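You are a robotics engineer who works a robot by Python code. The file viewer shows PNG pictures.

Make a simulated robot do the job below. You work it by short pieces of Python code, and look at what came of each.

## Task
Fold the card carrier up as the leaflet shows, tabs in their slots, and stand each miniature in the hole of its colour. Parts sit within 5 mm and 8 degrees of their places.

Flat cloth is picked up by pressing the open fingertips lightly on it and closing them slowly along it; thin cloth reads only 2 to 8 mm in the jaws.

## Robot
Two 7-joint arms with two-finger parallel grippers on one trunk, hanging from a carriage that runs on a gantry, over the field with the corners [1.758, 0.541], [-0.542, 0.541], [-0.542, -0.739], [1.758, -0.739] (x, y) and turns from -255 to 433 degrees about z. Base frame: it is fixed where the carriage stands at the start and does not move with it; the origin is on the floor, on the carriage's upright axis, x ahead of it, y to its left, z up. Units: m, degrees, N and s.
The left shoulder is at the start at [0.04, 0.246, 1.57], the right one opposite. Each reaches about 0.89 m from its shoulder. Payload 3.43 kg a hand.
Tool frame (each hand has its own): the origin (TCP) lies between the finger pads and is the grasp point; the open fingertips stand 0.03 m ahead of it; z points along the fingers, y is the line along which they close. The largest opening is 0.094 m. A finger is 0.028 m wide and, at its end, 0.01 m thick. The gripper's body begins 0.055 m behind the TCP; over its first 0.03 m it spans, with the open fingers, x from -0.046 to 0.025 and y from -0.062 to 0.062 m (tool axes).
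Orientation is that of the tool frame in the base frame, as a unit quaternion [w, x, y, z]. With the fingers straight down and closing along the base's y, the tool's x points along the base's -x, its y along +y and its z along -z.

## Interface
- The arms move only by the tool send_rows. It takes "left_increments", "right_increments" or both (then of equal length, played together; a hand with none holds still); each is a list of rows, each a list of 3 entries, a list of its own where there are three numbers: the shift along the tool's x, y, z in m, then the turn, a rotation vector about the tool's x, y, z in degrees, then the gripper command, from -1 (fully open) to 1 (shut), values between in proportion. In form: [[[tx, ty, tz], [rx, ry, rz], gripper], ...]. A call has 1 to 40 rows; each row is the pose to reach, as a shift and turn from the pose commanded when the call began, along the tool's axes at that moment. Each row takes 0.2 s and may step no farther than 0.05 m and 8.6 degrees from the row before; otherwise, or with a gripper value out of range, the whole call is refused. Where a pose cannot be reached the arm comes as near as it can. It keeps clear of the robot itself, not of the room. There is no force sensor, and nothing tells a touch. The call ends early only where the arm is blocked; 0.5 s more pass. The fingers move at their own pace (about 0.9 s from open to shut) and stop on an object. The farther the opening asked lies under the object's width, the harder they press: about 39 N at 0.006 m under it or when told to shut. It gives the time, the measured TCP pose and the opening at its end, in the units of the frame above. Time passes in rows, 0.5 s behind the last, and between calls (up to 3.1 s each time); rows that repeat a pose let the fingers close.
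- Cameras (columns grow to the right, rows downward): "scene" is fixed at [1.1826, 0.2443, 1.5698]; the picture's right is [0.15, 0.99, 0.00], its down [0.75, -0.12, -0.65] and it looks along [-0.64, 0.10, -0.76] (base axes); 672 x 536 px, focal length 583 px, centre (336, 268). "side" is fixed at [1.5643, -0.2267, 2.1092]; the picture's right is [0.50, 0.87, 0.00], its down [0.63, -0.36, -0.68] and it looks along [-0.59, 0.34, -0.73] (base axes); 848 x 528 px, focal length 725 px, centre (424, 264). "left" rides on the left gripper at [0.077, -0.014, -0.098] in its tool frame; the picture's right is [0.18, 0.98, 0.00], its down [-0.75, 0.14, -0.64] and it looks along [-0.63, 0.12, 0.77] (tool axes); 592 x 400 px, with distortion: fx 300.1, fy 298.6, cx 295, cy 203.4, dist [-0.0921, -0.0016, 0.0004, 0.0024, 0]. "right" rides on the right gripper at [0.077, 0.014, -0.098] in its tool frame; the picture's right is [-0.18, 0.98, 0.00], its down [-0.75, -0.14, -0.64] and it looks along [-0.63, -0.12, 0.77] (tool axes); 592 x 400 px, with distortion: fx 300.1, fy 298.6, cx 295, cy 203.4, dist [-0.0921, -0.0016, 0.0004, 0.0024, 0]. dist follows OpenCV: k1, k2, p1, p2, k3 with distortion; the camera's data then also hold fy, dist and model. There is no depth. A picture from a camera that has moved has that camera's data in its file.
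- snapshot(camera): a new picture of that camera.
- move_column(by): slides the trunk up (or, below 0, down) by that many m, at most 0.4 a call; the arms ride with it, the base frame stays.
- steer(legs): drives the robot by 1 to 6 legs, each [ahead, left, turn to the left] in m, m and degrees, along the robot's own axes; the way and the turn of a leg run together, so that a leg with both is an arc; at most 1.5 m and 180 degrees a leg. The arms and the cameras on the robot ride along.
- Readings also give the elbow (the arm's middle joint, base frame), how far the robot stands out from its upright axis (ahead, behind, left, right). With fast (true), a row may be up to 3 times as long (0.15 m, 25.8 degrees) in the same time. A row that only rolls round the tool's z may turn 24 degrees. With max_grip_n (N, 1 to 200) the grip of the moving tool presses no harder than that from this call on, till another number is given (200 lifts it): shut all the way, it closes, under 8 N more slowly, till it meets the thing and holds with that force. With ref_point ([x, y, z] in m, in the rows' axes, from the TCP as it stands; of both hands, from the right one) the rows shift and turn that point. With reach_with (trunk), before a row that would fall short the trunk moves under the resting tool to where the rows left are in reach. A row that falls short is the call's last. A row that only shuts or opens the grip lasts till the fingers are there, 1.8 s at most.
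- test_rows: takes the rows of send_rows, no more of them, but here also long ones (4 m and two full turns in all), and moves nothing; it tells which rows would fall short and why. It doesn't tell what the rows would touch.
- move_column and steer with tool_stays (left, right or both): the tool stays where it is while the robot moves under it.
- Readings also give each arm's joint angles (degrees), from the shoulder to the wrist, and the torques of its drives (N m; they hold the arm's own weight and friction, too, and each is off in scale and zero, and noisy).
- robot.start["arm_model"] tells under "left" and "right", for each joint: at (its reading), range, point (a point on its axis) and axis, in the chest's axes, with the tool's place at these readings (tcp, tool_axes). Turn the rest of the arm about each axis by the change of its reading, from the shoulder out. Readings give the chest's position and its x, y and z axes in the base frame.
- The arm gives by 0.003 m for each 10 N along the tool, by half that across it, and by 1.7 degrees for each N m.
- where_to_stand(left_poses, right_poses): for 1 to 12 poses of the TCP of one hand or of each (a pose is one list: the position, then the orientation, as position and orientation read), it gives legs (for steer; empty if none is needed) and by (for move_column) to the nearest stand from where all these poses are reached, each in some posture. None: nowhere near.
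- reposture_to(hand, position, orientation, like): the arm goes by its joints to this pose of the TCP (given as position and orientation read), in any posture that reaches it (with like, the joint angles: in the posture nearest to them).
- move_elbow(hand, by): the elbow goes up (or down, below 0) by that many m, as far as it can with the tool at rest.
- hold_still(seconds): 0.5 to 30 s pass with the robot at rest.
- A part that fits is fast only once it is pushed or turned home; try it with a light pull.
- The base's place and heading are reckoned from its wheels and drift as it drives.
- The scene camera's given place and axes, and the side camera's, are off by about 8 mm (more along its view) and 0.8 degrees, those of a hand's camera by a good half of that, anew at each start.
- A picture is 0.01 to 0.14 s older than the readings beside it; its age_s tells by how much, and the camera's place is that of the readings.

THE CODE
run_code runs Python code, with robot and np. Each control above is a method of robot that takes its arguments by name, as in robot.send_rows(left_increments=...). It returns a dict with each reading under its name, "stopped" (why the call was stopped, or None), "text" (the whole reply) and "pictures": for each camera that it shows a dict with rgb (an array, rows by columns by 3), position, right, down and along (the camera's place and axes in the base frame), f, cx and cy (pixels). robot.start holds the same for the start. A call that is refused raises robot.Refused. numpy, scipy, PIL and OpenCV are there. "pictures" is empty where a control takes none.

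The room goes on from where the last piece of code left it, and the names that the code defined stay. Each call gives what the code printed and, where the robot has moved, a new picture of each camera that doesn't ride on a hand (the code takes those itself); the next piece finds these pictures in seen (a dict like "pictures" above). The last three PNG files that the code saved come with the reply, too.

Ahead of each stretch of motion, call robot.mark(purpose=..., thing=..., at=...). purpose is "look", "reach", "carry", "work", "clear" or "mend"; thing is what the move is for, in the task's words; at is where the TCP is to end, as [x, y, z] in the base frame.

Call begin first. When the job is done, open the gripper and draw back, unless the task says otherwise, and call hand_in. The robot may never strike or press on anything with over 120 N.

Request:
begin()

```text
The code runs in /workdir/runs/start0.
t: 0.0
left_position: [0.3668, 0.4307, 1.0998]
left_orientation: [0.0, 0.0, 1.0, 0.0]
left_width: 0.0941
left_joint angles: [-2.1, -0.9, 29.1, 106.7, 0.9, -104.5, -30.0]
left_joint torques: [9.11, 5.04, 0.65, 7.99, 0.01, -0.05, 0.12]
left_elbow: [0.0574, 0.2591, 1.2287]
right_position: [0.4625, 0.0138, 1.1124]
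right_orientation: [0.0, 0.0, 1.0, 0.0]
right_width: 0.0941
right_joint angles: [15.9, -9.6, -30.3, 83.4, -0.1, -101.9, 31.7]
right_joint torques: [15.04, -7.48, 0.58, 8.66, 0.06, 0.17, -0.07]
right_elbow: [0.155, -0.177, 1.2578]
trunk travel left (down, up): [-0.723, 0.058]
robot x, y, heading: [-0.0009, -0.0002, -0.1]
stands out: [0.516, 0.094, 0.493, 0.312]
chest position: [-0.0001, 0.0002, 1.5697]
chest axes: [[1.0, 0.0, 0.0], [0.0, 1.0, 0.0], [0.0, 0.0, 1.0]]
at 0 s; pictures: scene, side
```

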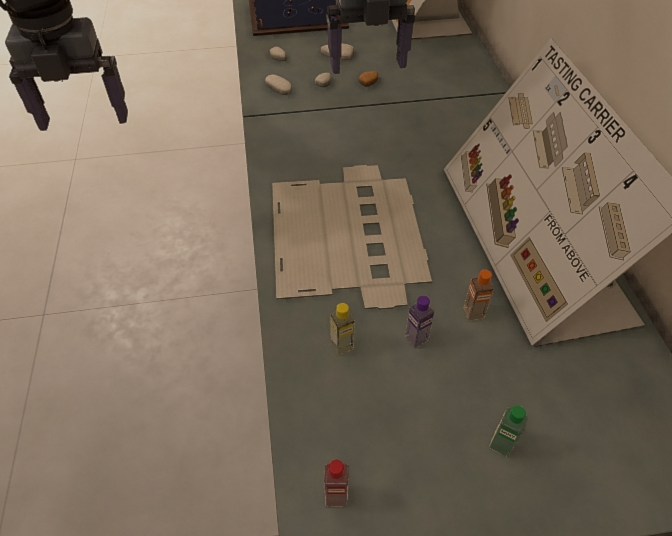

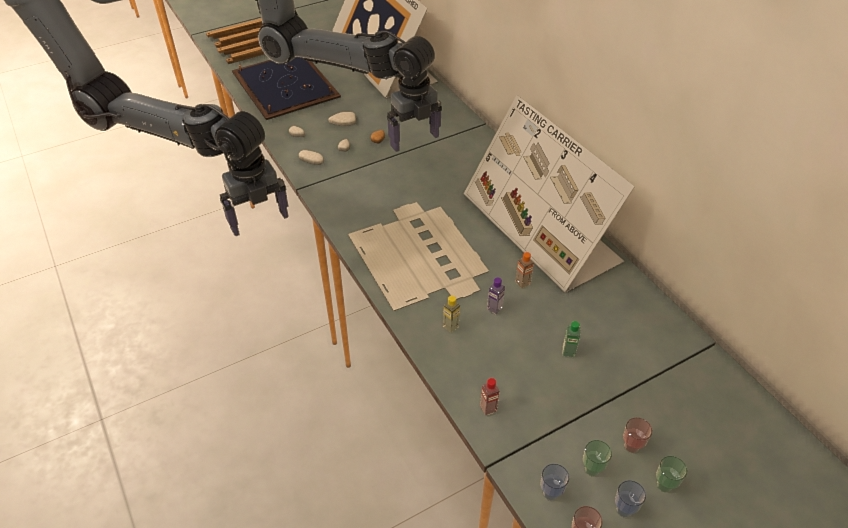

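```python
from PIL import Image
import cv2
print(robot.start.keys())
print(robot.start['arm_model'])
P=robot.start['pictures']
for k,v in P.items():
    print(k,{a:b for a,b in v.items() if a!='rgb'})
def save(rgb,name,box=None,s=1):
    im=Image.fromarray(np.asarray(rgb).astype(np.uint8))
    if box: im=im.crop(box)
    im=im.resize((int(im.width*s),int(im.height*s)),Image.LANCZOS)
    im.save(name)
save(P['scene']['rgb'],'a.png',(430,30,672,350),4)
l=robot.snapshot(camera='left'); r=robot.snapshot(camera='right')
print(l['text'])
save(l['pictures']['left']['rgb'],'b.png',None,2)
save(r['pictures']['right']['rgb'],'c.png',None,2)
```

```text
dict_keys(['stopped', 'text', 't', 'left_position', 'left_orientation', 'left_width', 'left_joint angles', 'left_joint torques', 'left_elbow', 'right_position', 'right_orientation', 'right_width', 'right_joint angles', 'right_joint torques', 'right_elbow', 'trunk travel left (down, up)', 'robot x, y, heading', 'stands out', 'chest position', 'chest axes', 'pictures', 'arm_model'])
{'left': {'at': [-2.09, -0.92, 29.14, 106.74, 0.85, -104.48, -29.98], 'range': [[-66.0, 170.0], [-23.0, 147.0], [-147.0, 147.0], [2.0, 144.0], [-84.0, 84.0], [-115.0, 115.0], [-172.0, 172.0]], 'point': [[0.04, 0.1732, 0.0], [0.04, 0.2462, 0.0], [0.0363, 0.2445, -0.1015], [0.0549, 0.256, -0.3398], [0.3012, 0.3931, -0.2993], [0.3667, 0.431, -0.2798], [0.3667, 0.431, -0.3348]], 'axis': [[0.0, -1.0, 0.0], [0.9993, 0.0, -0.0365], [0.0365, 0.016, 0.9992], [0.4871, -0.8733, -0.0038], [-0.2164, -0.1249, 0.9683], [0.4997, -0.8662, 0.0], [0.0001, 0.0, 1.0]], 'slides': [False, False, False, False, False, False, False], 'tcp': [0.3667, 0.431, -0.4698], 'tool_axes': [[-1.0, -0.0001, 0.0001], [-0.0001, 1.0, 0.0], [-0.0001, 0.0, -1.0]]}, 'right': {'at': [15.87, -9.57, -30.28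, 83.39, -0.08, -101.85, 31.69], 'range': [[-66.0, 170.0], [-23.0, 147.0], [-147.0, 147.0], [2.0, 144.0], [-84.0, 84.0], [-115.0, 115.0], [-172.0, 172.0]], 'point': [[0.04, -0.1732, 0.0], [0.04, -0.2462, 0.0], [0.0674, -0.2293, -0.0964], [0.1566, -0.1743, -0.3114], [0.398, -0.0257, -0.2839], [0.463, 0.0145, -0.2678], [0.463, 0.0145, -0.3228]], 'axis': [[0.0, -1.0, 0.0], [-0.9619, 0.0, -0.2734], [0.2696, 0.1663, -0.9485], [0.5243, -0.8516, -0.0003], [0.1748, 0.108, -0.9787], [0.5254, -0.8508, 0.0], [0.0001, 0.0001, -1.0]], 'slides': [False, False, False, False, False, False, False], 'tcp': [0.4631, 0.0145, -0.4578], 'tool_axes': [[-1.0, -0.0002, -0.0001], [-0.0002, 1.0, 0.0001], [0.0001, 0.0001, -1.0]]}}
scene {'position': array([1.1826, 0.2443, 1.5698]), 'right': array([0.1512, 0.9885, 0.    ]), 'down': array([ 0.7547, -0.1154, -0.6458]), 'along': array([-0.6384,  0.0976, -0.7635]), 'f': 583.3, 'cx': 336.0, 'cy': 268.0, 'age_s': 0.083}
right {'position': array([0.3855, 0.0292, 1.2101]), 'right': array([1.837e-01, 9.829e-01, 5.000e-04]), 'down': array([ 0.7532, -0.1412,  0.6424]), 'along': array([ 0.6316, -0.1176, -0.7664]), 'f': 300.1, 'cx': 295.0, 'cy': 203.4, 'fy': 298.6, 'dist': array([-0.0921, -0.0016,  0.0004,  0.0024,  0.    ]), 'model': 'radial', 'age_s': 0.086}
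left {'position': array([0.2893, 0.4174, 1.1974]), 'right': array([-1.841e-01,  9.829e-01, -4.000e-04]), 'down': array([0.7536, 0.1414, 0.642 ]), 'along': array([ 0.631 ,  0.1178, -0.7667]), 'f': 300.1, 'cx': 295.0, 'cy': 203.4, 'fy': 298.6, 'dist': array([-0.0921, -0.0016,  0.0004,  0.0024,  0.    ]), 'model': 'radial', 'age_s': 0.09}
side {'position': array([ 1.5643, -0.2267,  2.1092]), 'right': array([0.4978, 0.8673, 0.    ]), 'down': array([ 0.6339, -0.3638, -0.6825]), 'along': array([-0.5919,  0.3397, -0.7309]), 'f': 725.3, 'cx': 424.0, 'cy': 264.0, 'age_s': 0.096}
taken
at 0 s; pictures: a.png, b.png, c.png
```

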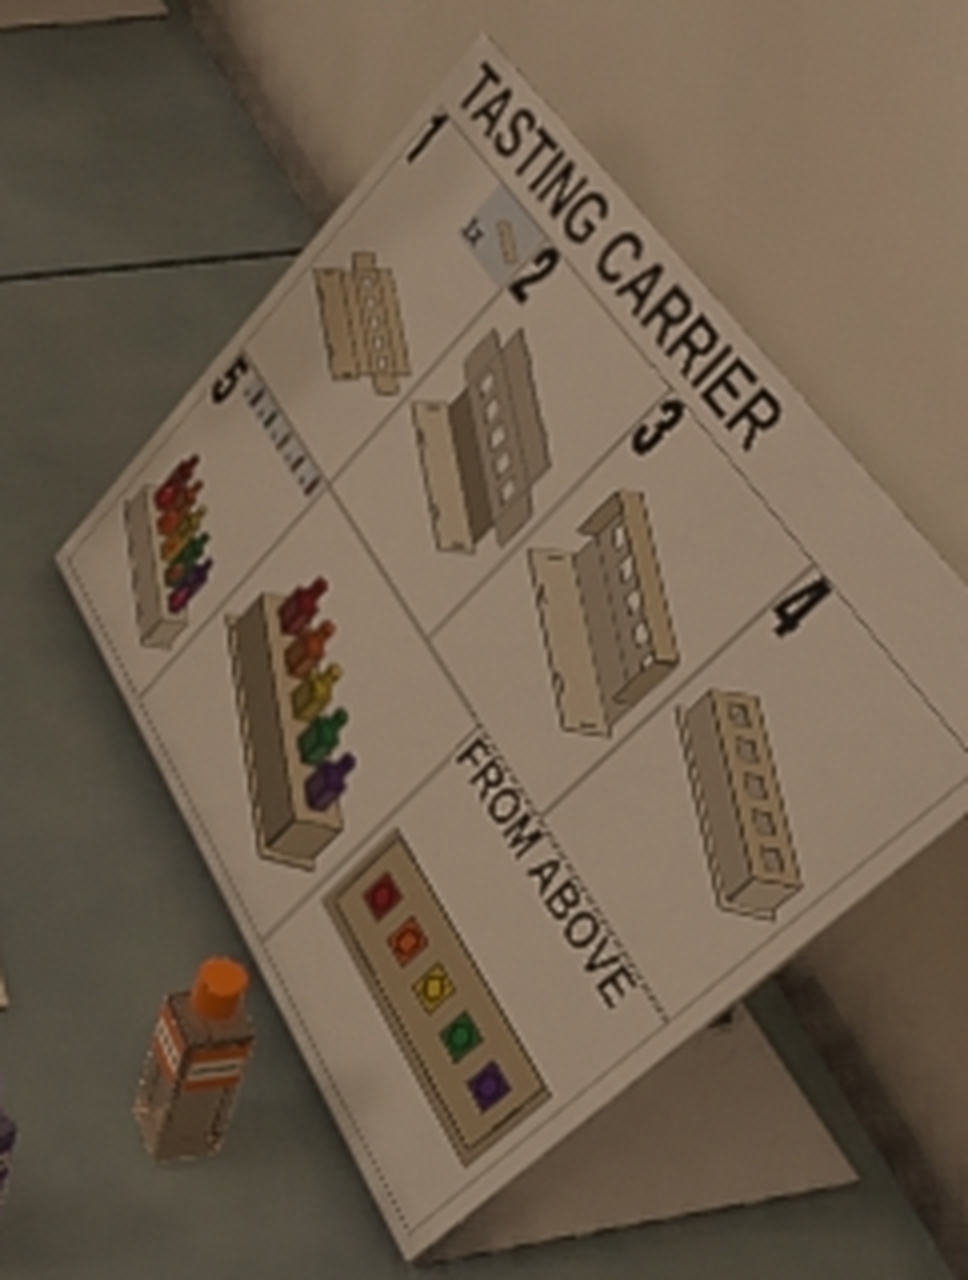

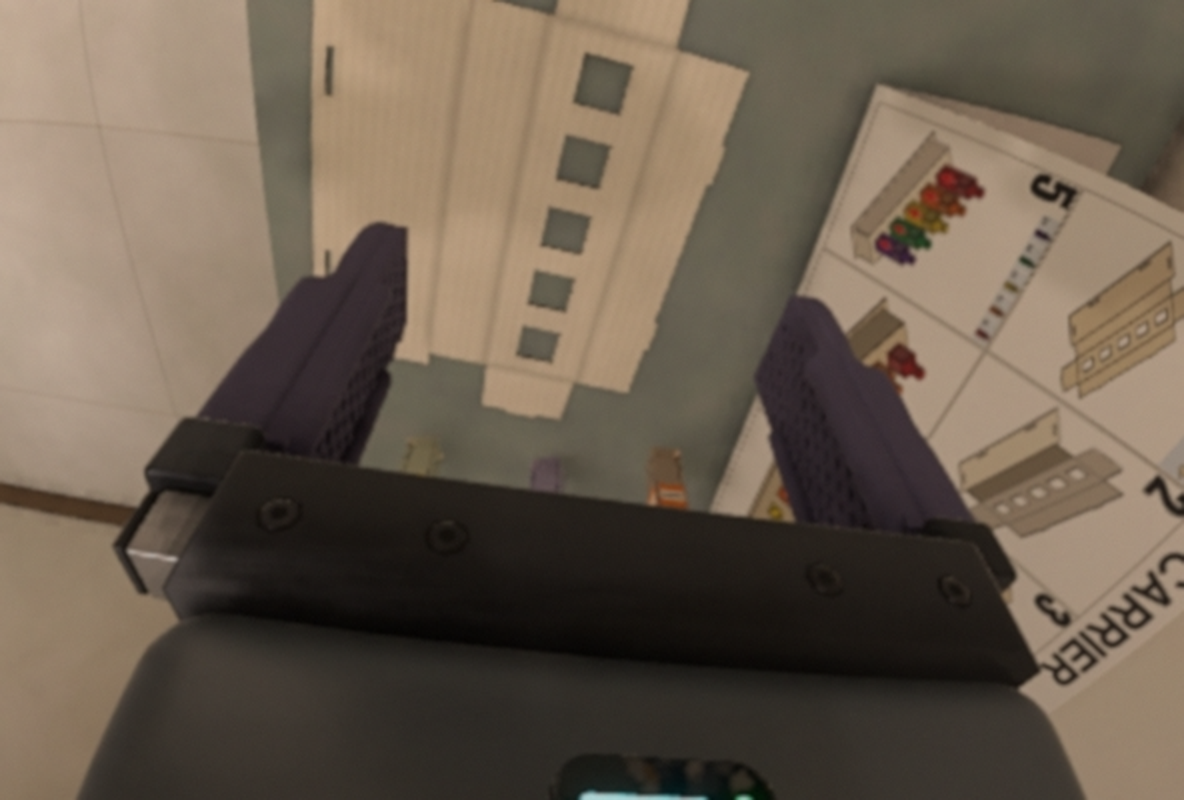

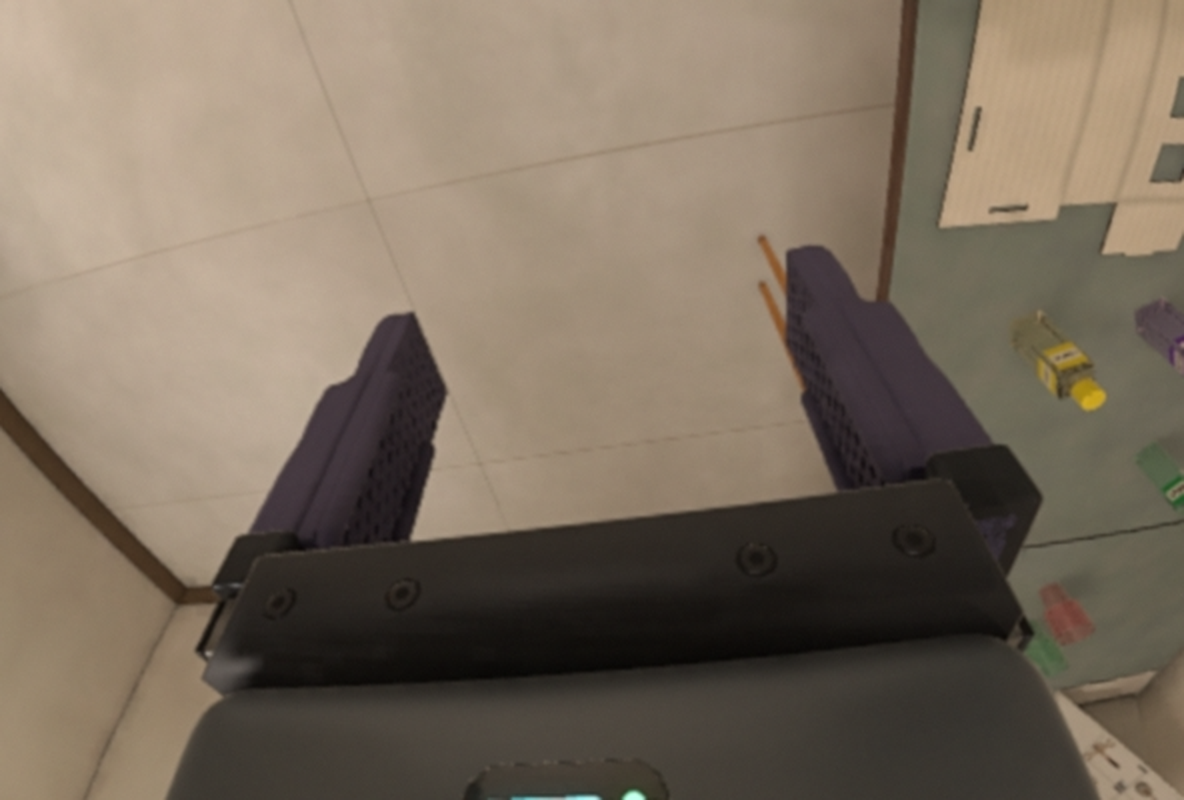

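```python
def stack(cam,n=8):
    ims=[robot.snapshot(camera=cam)['pictures'][cam] for i in range(n)]
    d=dict(ims[0]); a=np.array([i['rgb'] for i in ims]).astype(float)
    print(cam,'noise',a.std(0).mean())
    d['rgb']=a.mean(0); return d
S=stack('scene'); D=stack('side'); L0=stack('left'); R0=stack('right')
def rect(rgb,src,W,H,name):
    M=cv2.getPerspectiveTransform(np.float32(src),np.float32([[0,0],[W,0],[W,H],[0,H]]))
    o=cv2.warpPerspective(np.float32(rgb),M,(W,H),flags=cv2.INTER_CUBIC)
    o=np.clip(o*1.5,0,255).astype(np.uint8)
    Image.fromarray(o).save(name)
rect(S['rgb'],[(551,38),(697,222),(533,345),(444,170)],1500,1050,'a.png')
rect(D['rgb'],[(516,95),(633,188),(567,291),(464,193)],1500,1050,'b.png')
save(S['rgb'],'c.png',(255,150,455,320),6)
```

```text
scene noise 0.6903081531337553
side noise 0.7059815781543733
left noise 4.650437763948947
right noise 3.657371137254525
at 0 s; pictures: a.png, b.png, c.png
```

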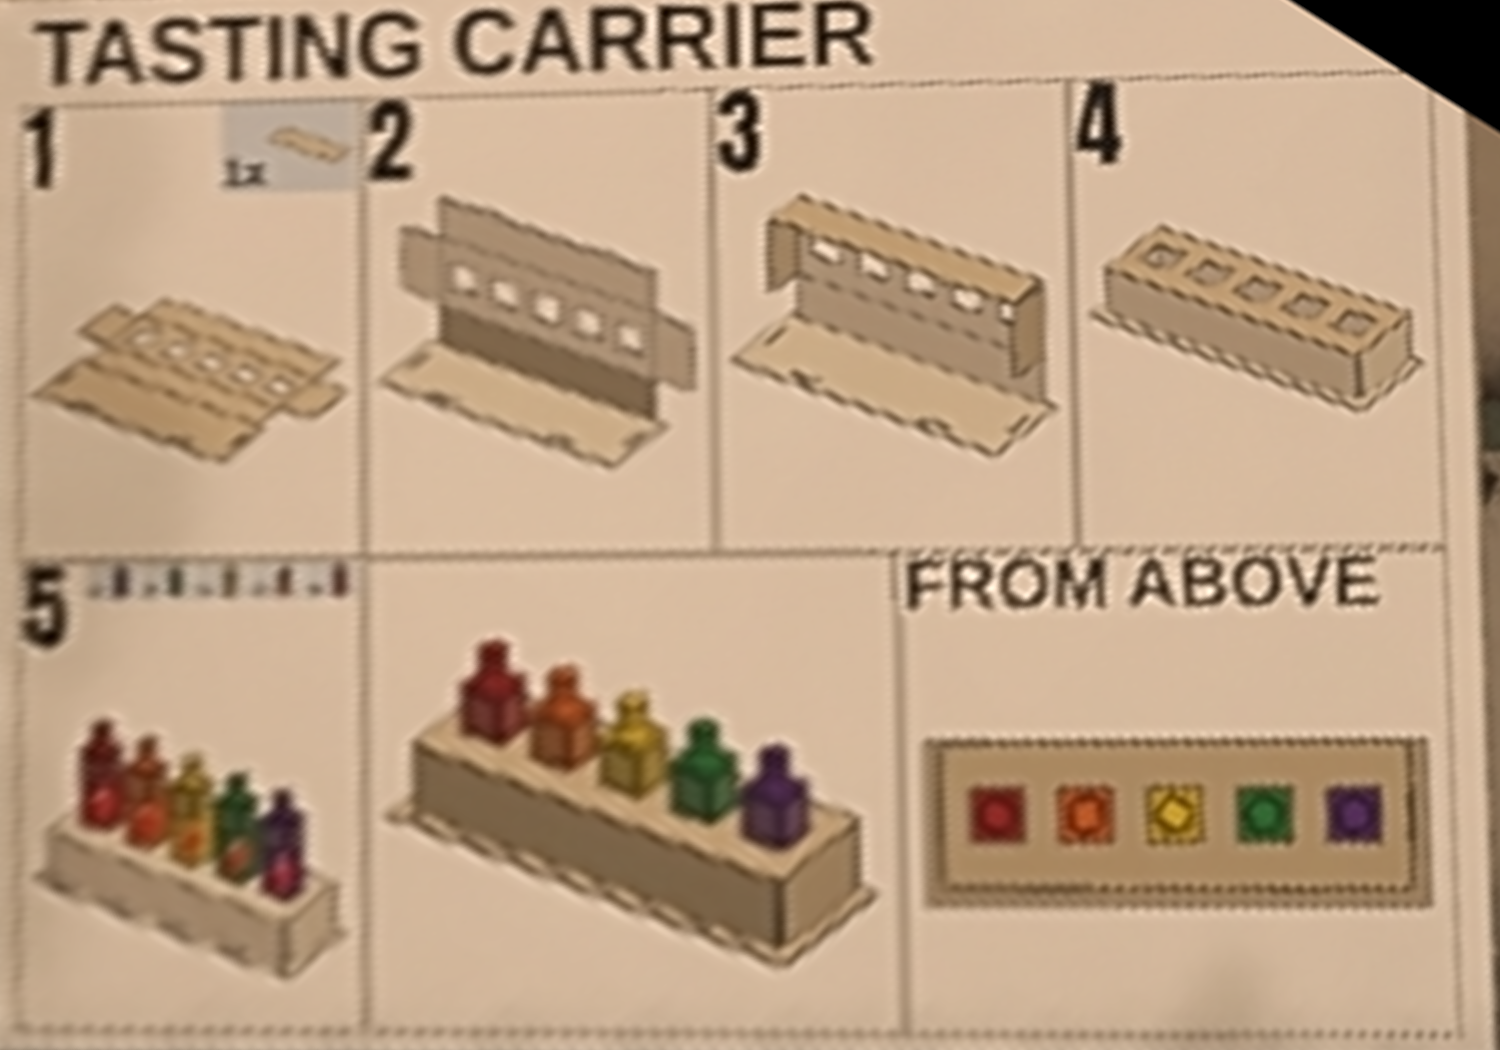

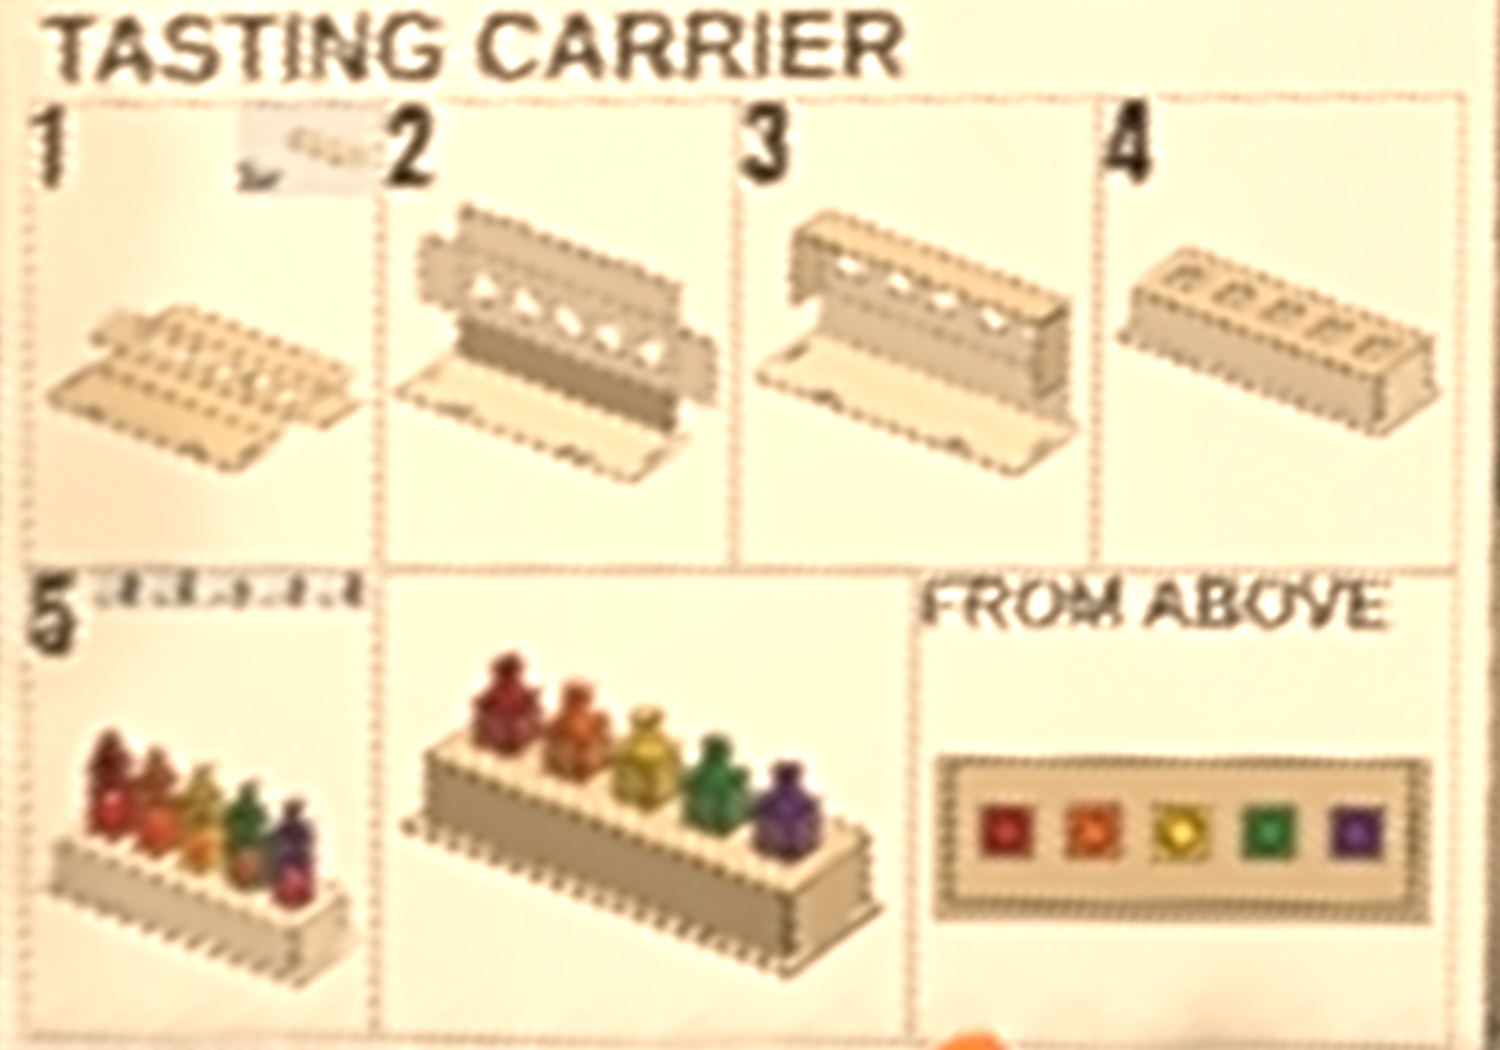

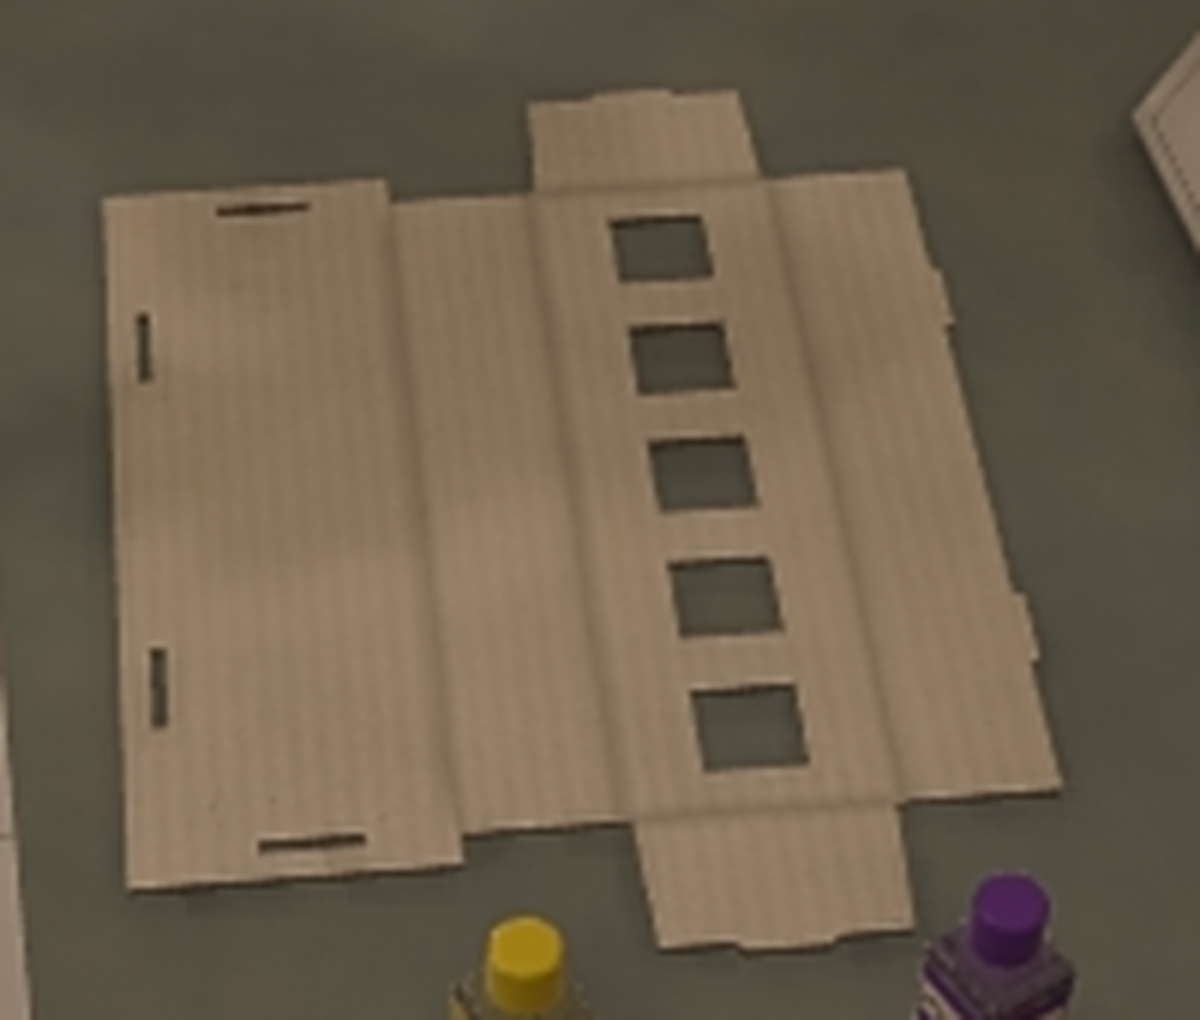

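```python
def saveb(rgb,name,box=None,s=1,g=1.0,grid=None):
    a=np.clip(np.asarray(rgb,float)*g,0,255).astype(np.uint8)
    im=Image.fromarray(a)
    if box: im=im.crop(box)
    else: box=(0,0,im.width,im.height)
    im=im.resize((int(im.width*s),int(im.height*s)),Image.BICUBIC)
    im.save(name)
    return im
saveb(D['rgb'],'a.png',(340,190,500,320),8)
saveb(L0['rgb'],'b.png',(140,0,400,230),5)
saveb(R0['rgb'],'c.png',(440,0,592,220),5)
```

```text
at 0 s; pictures: a.png, b.png, c.png
```

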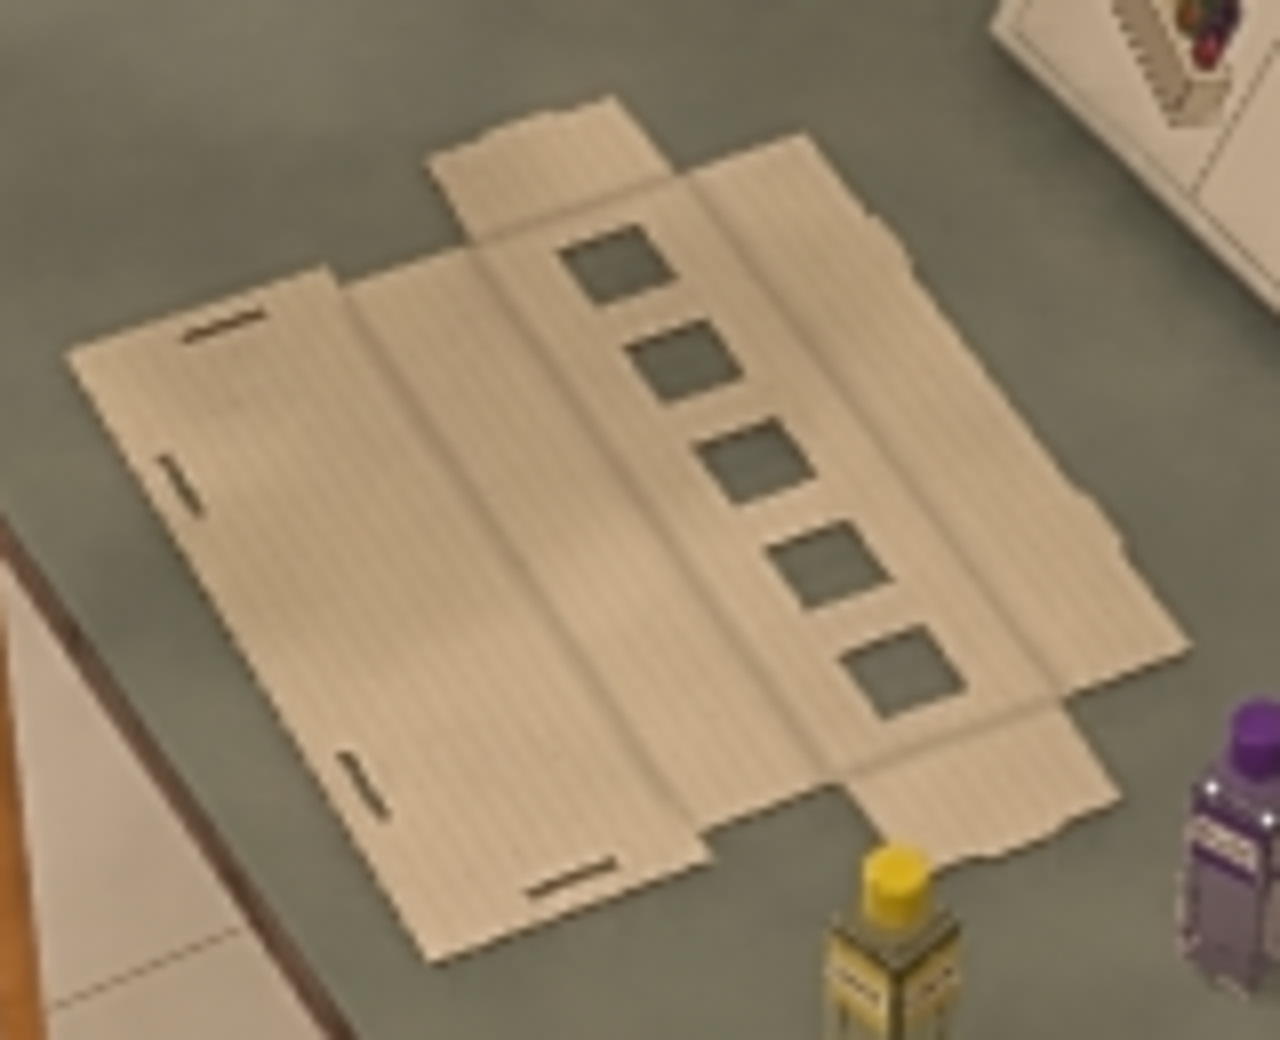

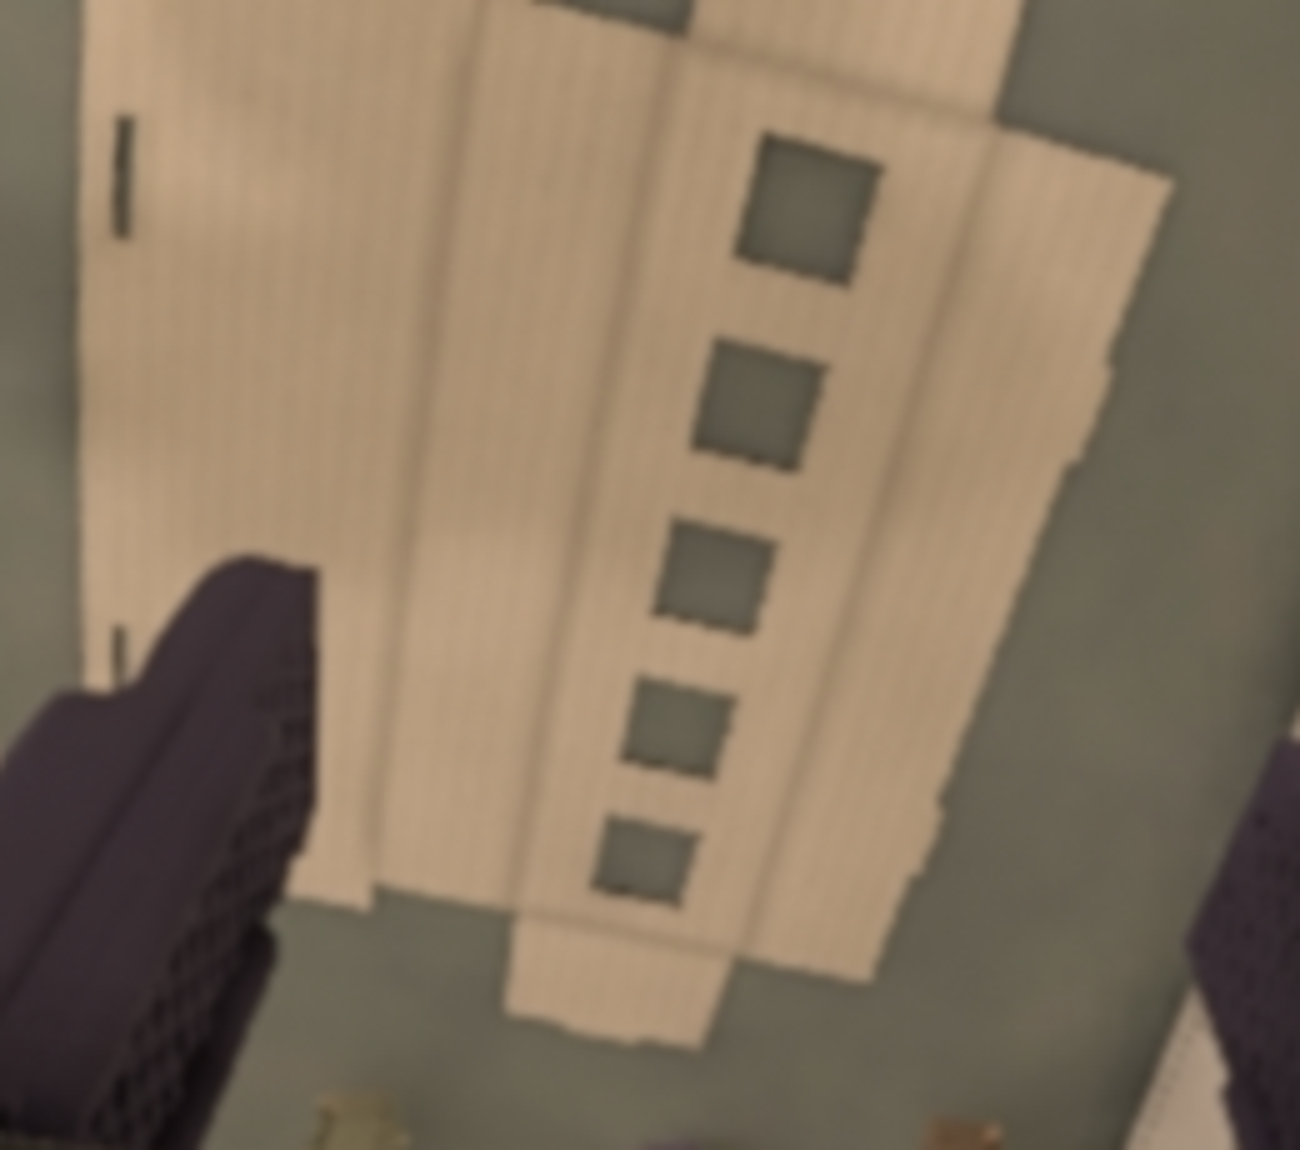

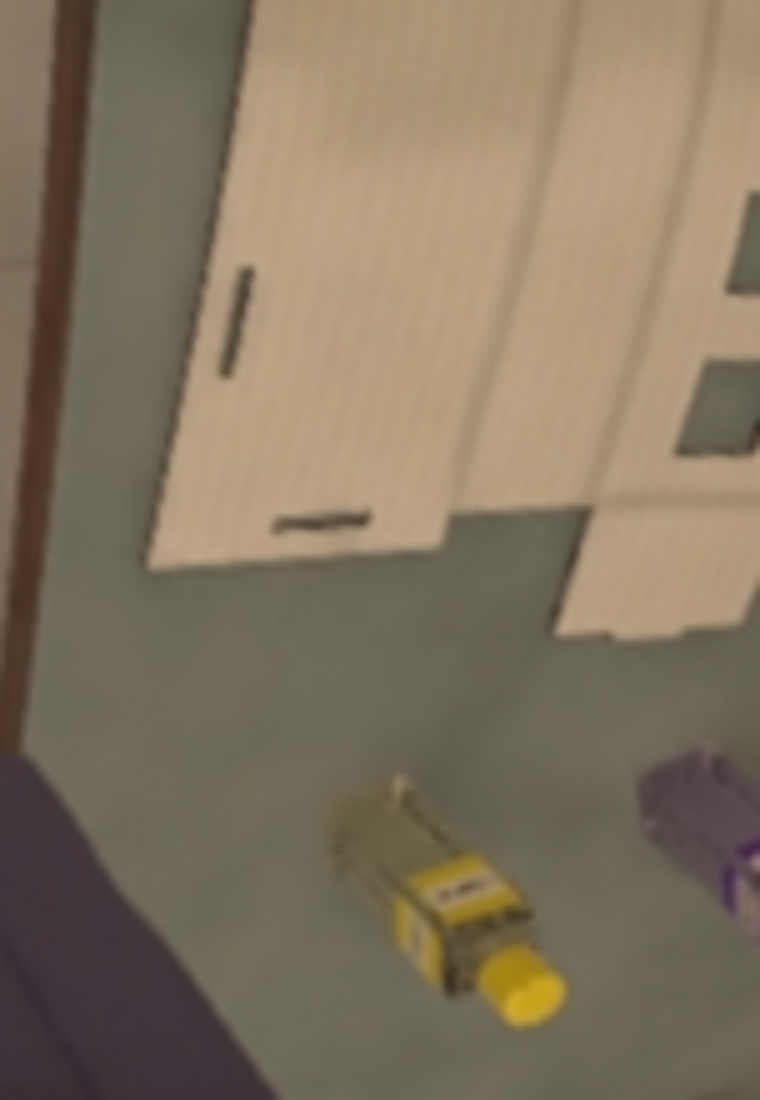

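```python
def montage(items,name,cols=None):
    ims=[]
    for rgb,box,s,g in items:
        a=np.clip(np.asarray(rgb,float)*g,0,255).astype(np.uint8)
        im=Image.fromarray(a).crop(box); im=im.resize((int(im.width*s),int(im.height*s)),Image.BICUBIC); ims.append(im)
    cols=cols or len(ims)
    w=max(i.width for i in ims); h=max(i.height for i in ims)
    rows=(len(ims)+cols-1)//cols
    M=Image.new('RGB',(w*cols,h*rows))
    for k,i in enumerate(ims): M.paste(i,((k%cols)*w,(k//cols)*h))
    M.save(name)
montage([(S['rgb'],(20,70,140,140),6,1.8),(S['rgb'],(310,10,430,80),6,1.8),(D['rgb'],(200,180,320,250),6,1.5),(D['rgb'],(360,95,480,165),6,1.5)],'a.png',2)
montage([(S['rgb'],(x-25,y-35,x+25,y+35),6,1.7) for x,y in [(337,483),(480,295),(343,328),(509,431),(420,321)]]+[(D['rgb'],(x-25,y-35,x+25,y+35),6,1.3) for x,y in [(490,397),(525,270),(452,314),(572,340),(496,296)]],'b.png',5)
```

```text
at 0 s; pictures: a.png, b.png
```

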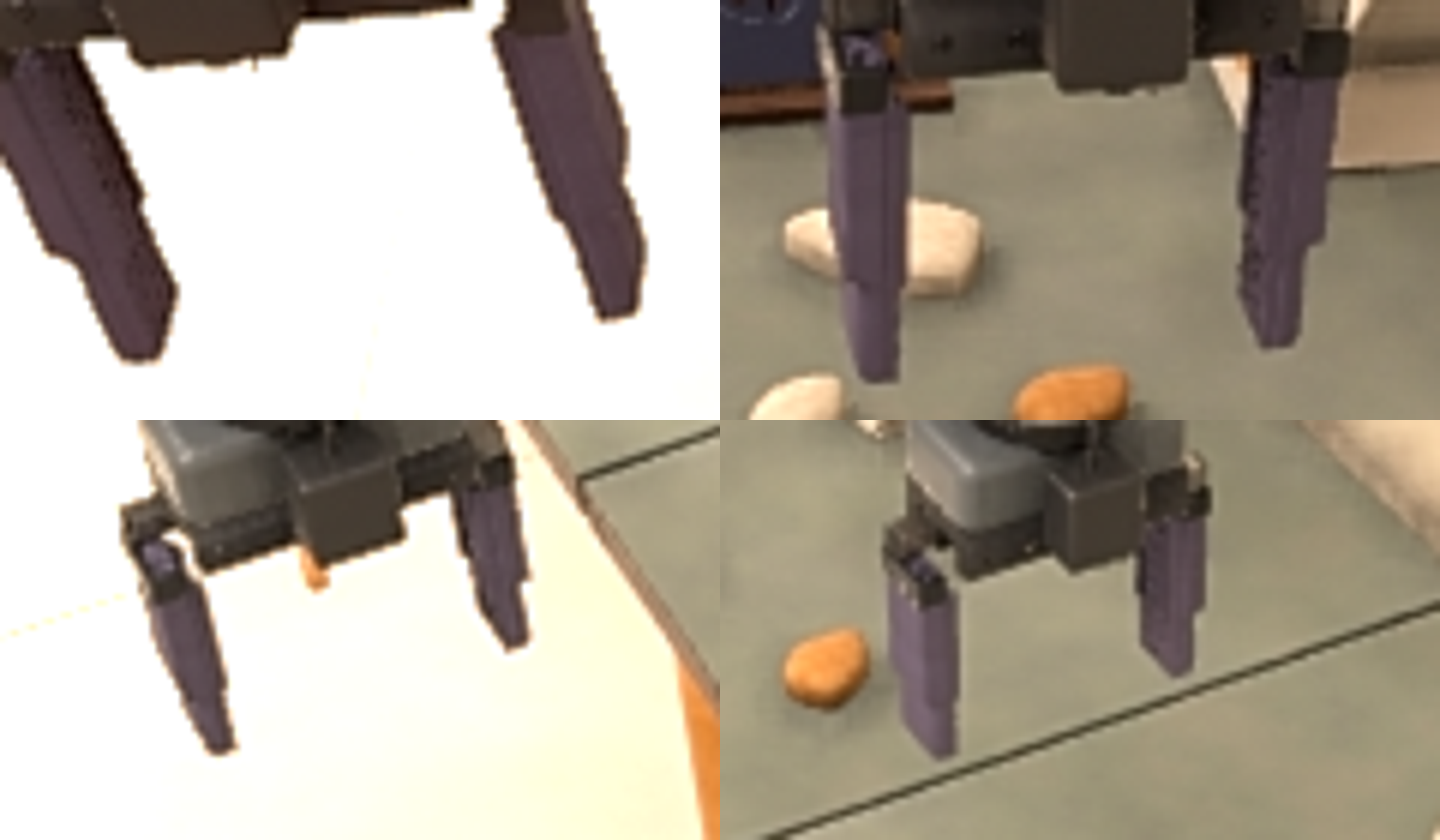

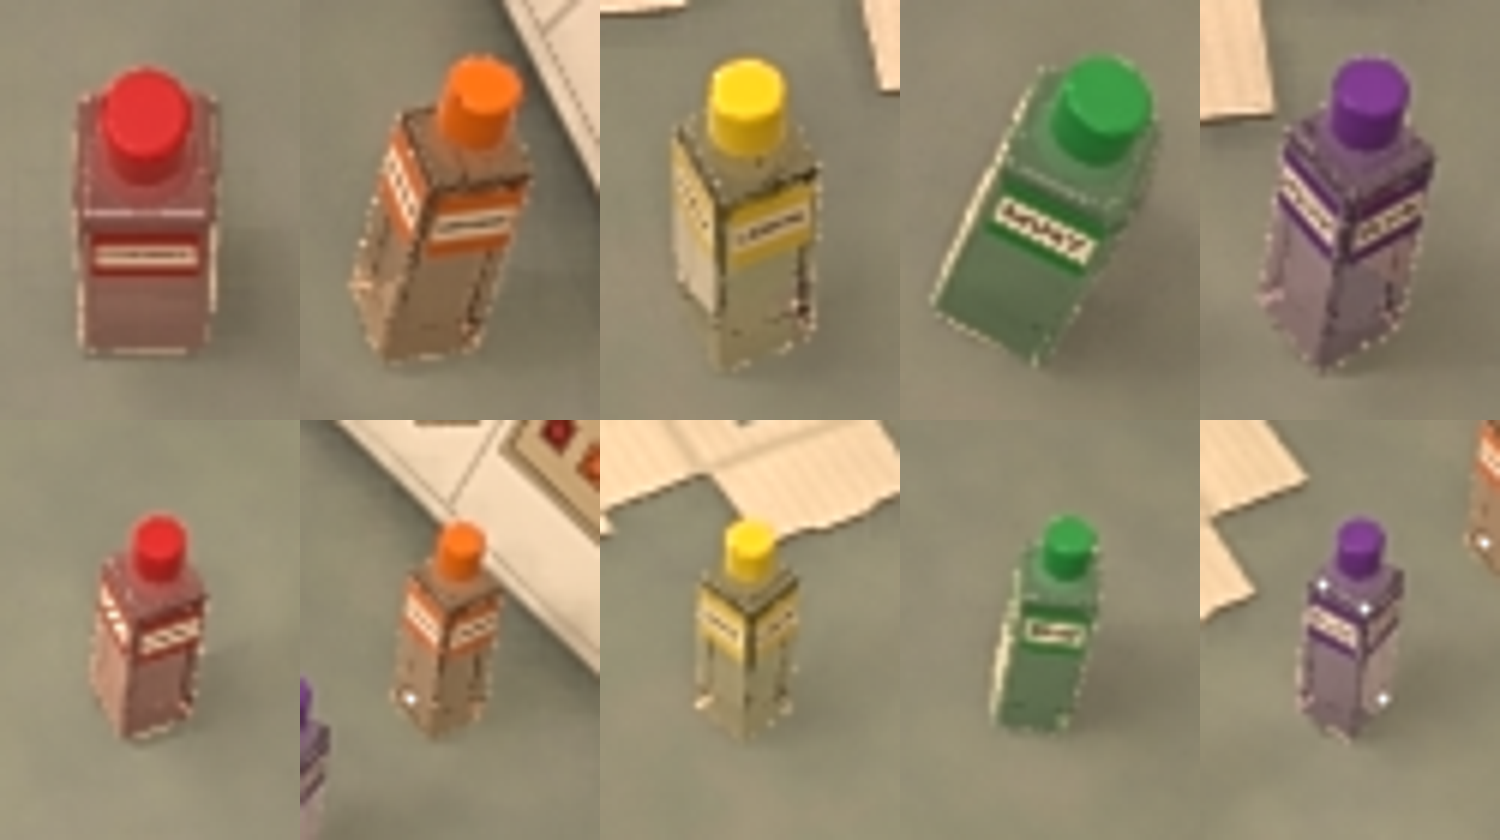

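```python
from scipy.spatial.transform import Rotation as Rot, Slerp
from scipy.optimize import least_squares
def camR(c): 
    R=np.array([c['right'],c['down'],c['along']],float).T
    u,s,vt=np.linalg.svd(R); return u@vt
def proj(c,P):
    P=np.atleast_2d(P); q=(P-c['position'])@camR(c)
    x=q[:,0]/q[:,2]; y=q[:,1]/q[:,2]
    if 'dist' in c:
        k1,k2,p1,p2,k3=c['dist']; r2=x*x+y*y; f=1+k1*r2+k2*r2*r2
        x,y=x*f+2*p1*x*y+p2*(r2+2*x*x), y*f+p1*(r2+2*y*y)+2*p2*x*y
    return np.c_[c['f']*x+c['cx'],c.get('fy',c['f'])*y+c['cy']]
def ray(c,uv):
    x=(uv[0]-c['cx'])/c['f']; y=(uv[1]-c['cy'])/c.get('fy',c['f'])
    if 'dist' in c:
        k1,k2,p1,p2,k3=c['dist']; x0,y0=x,y
        for i in range(30):
            r2=x*x+y*y; f=1+k1*r2+k2*r2*r2
            x,y=(x0-2*p1*x*y-p2*(r2+2*x*x))/f,(y0-p1*(r2+2*y*y)-2*p2*x*y)/f
    d=camR(c)@np.array([x,y,1]); return d/np.linalg.norm(d)
def onz(c,uv,z):
    d=ray(c,uv); return c['position']+d*(z-c['position'][2])/d[2]
def tri(obs):
    A=np.zeros((3,3)); b=np.zeros(3)
    for c,uv in obs:
        d=ray(c,uv); M=np.eye(3)-np.outer(d,d); A+=M; b+=M@c['position']
    return np.linalg.solve(A,b)
def adj(c,p):  # correction in the camera's own frame
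    d=dict(c); R=camR(c); d['position']=c['position']+R@p[:3]
    R=R@Rot.from_rotvec(p[3:6]).as_matrix(); d['right'],d['down'],d['along']=R.T; return d
sc=lambda X,Y:(255+X/6,150+Y/6); sd=lambda X,Y:(340+X/8,190+Y/8); lf=lambda X,Y:(140+X/5,Y/5); rt=lambda X,Y:(440+X/5,Y/5)
card={
'A':dict(S=sc(103,199),D=sd(65,355)),
'B':dict(S=sc(128,889),D=sd(430,965),R=rt(146,571)),
'C':dict(S=sc(387,180),D=sd(326,264)),
'D':dict(S=sc(464,862),D=sd(714,860),L=lf(370,910),R=rt(443,547)),
'E':dict(S=sc(527,102),D=sd(424,159)),
'F':dict(S=sc(738,90),D=sd(613,94)),
'G':dict(S=sc(906,169),D=sd(806,132),L=lf(1175,180)),
'H':dict(S=sc(1062,786),D=sd(1193,647),L=lf(872,983)),
'I':dict(S=sc(915,928),D=sd(1123,796),L=lf(702,1050),R=rt(744,624)),
'J':dict(S=sc(660,948),L=lf(503,1011),R=rt(553,635)),
'h1':dict(S=sc(661,248),D=sd(618,265),L=lf(809,210)),
'h2':dict(S=sc(682,358),D=sd(685,362),L=lf(760,405)),
'h3':dict(S=sc(703,474),D=sd(755,461),L=lf(714,577)),
'h4':dict(S=sc(725,597),D=sd(829,565),L=lf(678,727)),
'h5':dict(S=sc(749,728),D=sd(903,672),L=lf(645,861)),
's1':dict(S=sc(144,347),D=sd(181,486),L=lf(123,178)),
's2':dict(S=sc(158,687),D=sd(364,785),R=rt(236,322)),
's3':dict(S=sc(263,209),D=sd(224,327)),
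's4':dict(S=sc(312,843),D=sd(571,877),R=rt(321,522)),
}
cs=[(337,483),(480,295),(343,328),(509,431),(420,321)]; cd=[(490,397),(525,270),(452,314),(572,340),(496,296)]
def bs(k,X,Y): return (cs[k][0]-25+(X-300*k)/6,cs[k][1]-35+Y/6)
def bd(k,X,Y): return (cd[k][0]-25+(X-300*k)/6,cd[k][1]-35+(Y-420)/6)
caps={'red':dict(S=bs(0,147,112),D=bd(0,160,537)),'orange':dict(S=bs(1,486,85),D=bd(1,463,539)),
'yellow':dict(S=bs(2,748,88),D=bd(2,750,537),R=rt(531,996)),'green':dict(S=bs(3,1107,97),D=bd(3,1072,536)),'purple':dict(S=bs(4,1372,89),D=bd(4,1361,537))}
tips=[((0.4625+.005,0.0138-.051,1.0824),'S',(20+141/6,70+358/6)),((0.4625+.005,0.0138+.051,1.0824),'S',(20+617/6,70+318/6)),
((0.3668+.005,0.4307-.051,1.0698),'S',(310+160/6,10+380/6)),((0.3668+.005,0.4307+.051,1.0698),'S',(310+558/6,10+347/6)),
((0.4625+.005,0.0138-.051,1.0824),'D',(200+223/6,180+331/6)),((0.4625+.005,0.0138+.051,1.0824),'D',(200+517/6,180+229/6)),
((0.3668+.005,0.4307-.051,1.0698),'D',(360+225/6,95+336/6)),((0.3668+.005,0.4307+.051,1.0698),'D',(360+463/6,95+255/6))]
C0=dict(S=S,D=D,L=L0,R=R0)
names=list(card); cn=list(caps)
X0={n:tri([(C0[k],uv) for k,uv in {**card,**caps}[n].items()]) for n in names+cn}
for n in X0: print(n,X0[n].round(4))
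def unpack(p):
    C={k:adj(C0[k],p[6*i:6*i+6]) for i,k in enumerate('SDLR')}
    X={}
    for i,n in enumerate(names): X[n]=np.r_[p[26+2*i:28+2*i],p[24]]
    o=26+2*len(names)
    for i,n in enumerate(cn): X[n]=np.r_[p[o+2*i:o+2*i+2],p[25]]
    return C,X
def res(p):
    C,X=unpack(p); r=[]
    for n,ob in {**card,**caps}.items():
        for k,uv in ob.items(): r+=list((proj(C[k],X[n])[0]-uv)/0.35)
    for P,k,uv in tips: r+=list((proj(C[k],P)[0]-uv)/1.0)
    for i,k in enumerate('SDLR'):
        s=1 if k in 'SD' else .55
        r+=list(p[6*i:6*i+3]/(np.array([.005,.005,.008])*s))+list(p[6*i+3:6*i+6]/(np.radians(.5)*s))
    return np.array(r)
p0=np.r_[np.zeros(24),np.mean([X0[n][2] for n in names]),np.mean([X0[n][2] for n in cn]),np.concatenate([X0[n][:2] for n in names+cn])]
f=least_squares(res,p0,x_scale=0.001); C1,X1=unpack(f.x)
print('cost',f.cost,len(f.fun)); print(f.x[:24].reshape(4,6).round(4))
cov=np.linalg.inv(f.jac.T@f.jac); print(np.sqrt(np.diag(cov))[24:30])
for n in X1: print(n,X1[n].round(4))
print(f.fun[-40:].round(1))
```

```text
A [0.3534 0.2504 0.8412]
B [0.5985 0.2415 0.8088]
C [0.3605 0.3384 0.8439]
D [0.6001 0.3359 0.8022]
E [0.3383 0.3858 0.85  ]
F [0.3429 0.4526 0.8509]
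G [0.3393 0.5205 0.8034]
H [0.5967 0.5058 0.799 ]
I [0.6399 0.4537 0.8025]
J [0.6334 0.3817 0.8041]
h1 [0.3632 0.4352 0.8019]
h2 [0.4125 0.4324 0.8006]
h3 [0.4622 0.4291 0.8001]
h4 [0.5117 0.4264 0.799 ]
h5 [0.5617 0.4231 0.7987]
s1 [0.3825 0.2672 0.8002]
s2 [0.5286 0.256  0.8101]
s3 [0.3677 0.2987 0.8426]
s4 [0.5902 0.2926 0.8089]
red [0.9336 0.2846 0.918 ]
orange [0.7141 0.523  0.9543]
yellow [0.7004 0.3337 0.9005]
green [0.9026 0.5125 0.9201]
purple [0.734  0.4328 0.9384]
cost 24.389734764291866 170
[[ 0.0046 -0.0075  0.0084 -0.0043  0.0043  0.0006]
 [-0.0066  0.0013  0.0072  0.0054  0.0002 -0.0031]
 [-0.0014  0.0024 -0.0076 -0.0007  0.0001 -0.0044]
 [-0.0015 -0.0042 -0.0068  0.0008 -0.004  -0.0025]]
[0.00190063 0.00172627 0.00210976 0.00100295 0.00149176 0.00093254]
A [0.3098 0.262  0.806 ]
B [0.5901 0.245  0.806 ]
C [0.3141 0.354  0.806 ]
D [0.5951 0.3368 0.806 ]
E [0.2838 0.4054 0.806 ]
F [0.2877 0.4758 0.806 ]
G [0.3359 0.5219 0.806 ]
H [0.5939 0.5061 0.806 ]
I [0.6349 0.4544 0.806 ]
J [0.6308 0.384  0.806 ]
h1 [0.3605 0.4363 0.806 ]
h2 [0.4101 0.4334 0.806 ]
h3 [0.4599 0.4299 0.806 ]
h4 [0.5094 0.427  0.806 ]
h5 [0.5593 0.4238 0.806 ]
s1 [0.3805 0.2687 0.806 ]
s2 [0.5197 0.2599 0.806 ]
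s3 [0.3228 0.3125 0.806 ]
s4 [0.5819 0.2963 0.806 ]
red [0.9167 0.293  0.8994]
orange [0.6644 0.5571 0.8994]
yellow [0.6926 0.3366 0.8994]
green [0.8835 0.5268 0.8994]
purple [0.698  0.4534 0.8994]
[ 1.4 -0.5 -0.8 -0.7  1.1  0.2 -0.9  0.3  0.2 -0.1 -1.4 -0.2  0.2 -0.1
 -1.2  0.1  0.9 -1.5  1.1 -0.5  0.5  0.1 -1.3  0.3  0.9  0.6  0.  -0.4
 -0.5  0.9 -1.7 -0.2  0.  -0.9 -0.5 -1.5 -1.6  0.2 -0.8 -0.5]
at 0 s; pictures: none, as the robot has not moved
```

```python
ang=np.arctan2(*(X1['h5']-X1['h1'])[[1,0]]); print(np.degrees(ang))
U=np.array([np.cos(ang),np.sin(ang),0]); V=np.array([-np.sin(ang),np.cos(ang),0]); Z=np.array([0,0,1.])
O=X1['h3'].copy()
for n in X1: print(n,(1000*np.array([(X1[n]-O)@U,(X1[n]-O)@V])).round(1))
def ortho(c,O,U,V,ur,vr,s,g=1.5):
    us=np.arange(ur[0],ur[1],1/s); vs=np.arange(vr[1],vr[0],-1/s)
    uu,vv=np.meshgrid(us,vs); P=O+uu.reshape(-1,1)*U+vv.reshape(-1,1)*V
    q=proj(c,P)-0.5
    o=cv2.remap(np.float32(c['rgb']),np.float32(q[:,0].reshape(uu.shape)),np.float32(q[:,1].reshape(uu.shape)),cv2.INTER_CUBIC)
    return np.clip(o*g,0,255).astype(np.uint8)
Image.fromarray(ortho(C1['S'],O,U,V,(-.2,.2),(-.22,.12),3500)).save('a.png')
Image.fromarray(ortho(C1['L'],O,U,V,(-.2,.2),(-.22,.12),3500,1.2)).save('b.png')
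Image.fromarray(ortho(C1['D'],np.array([0,0,.803]),np.array([1,0,0]),np.array([0,1,0]),(-.1,1.2),(0.1,.9),1000,1.2)).save('c.png')
for nm,a,b in [('TL',(551,38),(516,95)),('BR',(533,345),(567,291)),('BL',(444,170),(464,193))]:
    print(nm,tri([(C1['S'],a),(C1['D'],b)]).round(3),onz(C1['S'],a,.803).round(3))
```

```text
-3.622641221044707
A [-139.2 -177. ]
B [ 141.7 -176.2]
C [-140.7  -84.9]
D [140.8 -84.3]
E [-174.1  -35.5]
F [-174.8   35. ]
G [-129.6   84. ]
H [129.   84.5]
I [173.1  35.5]
J [173.5 -34.9]
h1 [-99.6   0.2]
h2 [-49.9   0.4]
h3 [0. 0.]
h4 [49.6  0.2]
h5 [99.7  0.2]
s1 [ -69.  -165.8]
s2 [  70.5 -165.8]
s3 [-129.4 -125.8]
s4 [ 130.2 -125.6]
red [ 464.5 -107.8]
orange [196.1 139.9]
yellow [238.2 -78.4]
green [416.7 123.5]
purple [236.2  38.5]
TL [0.314 0.751 1.066] [-0.138  1.015  0.803]
BR [0.754 0.615 0.829] [0.738 0.628 0.803]
BL [0.321 0.603 0.806] [0.319 0.604 0.803]
at 0 s; pictures: a.png, b.png, c.png
```

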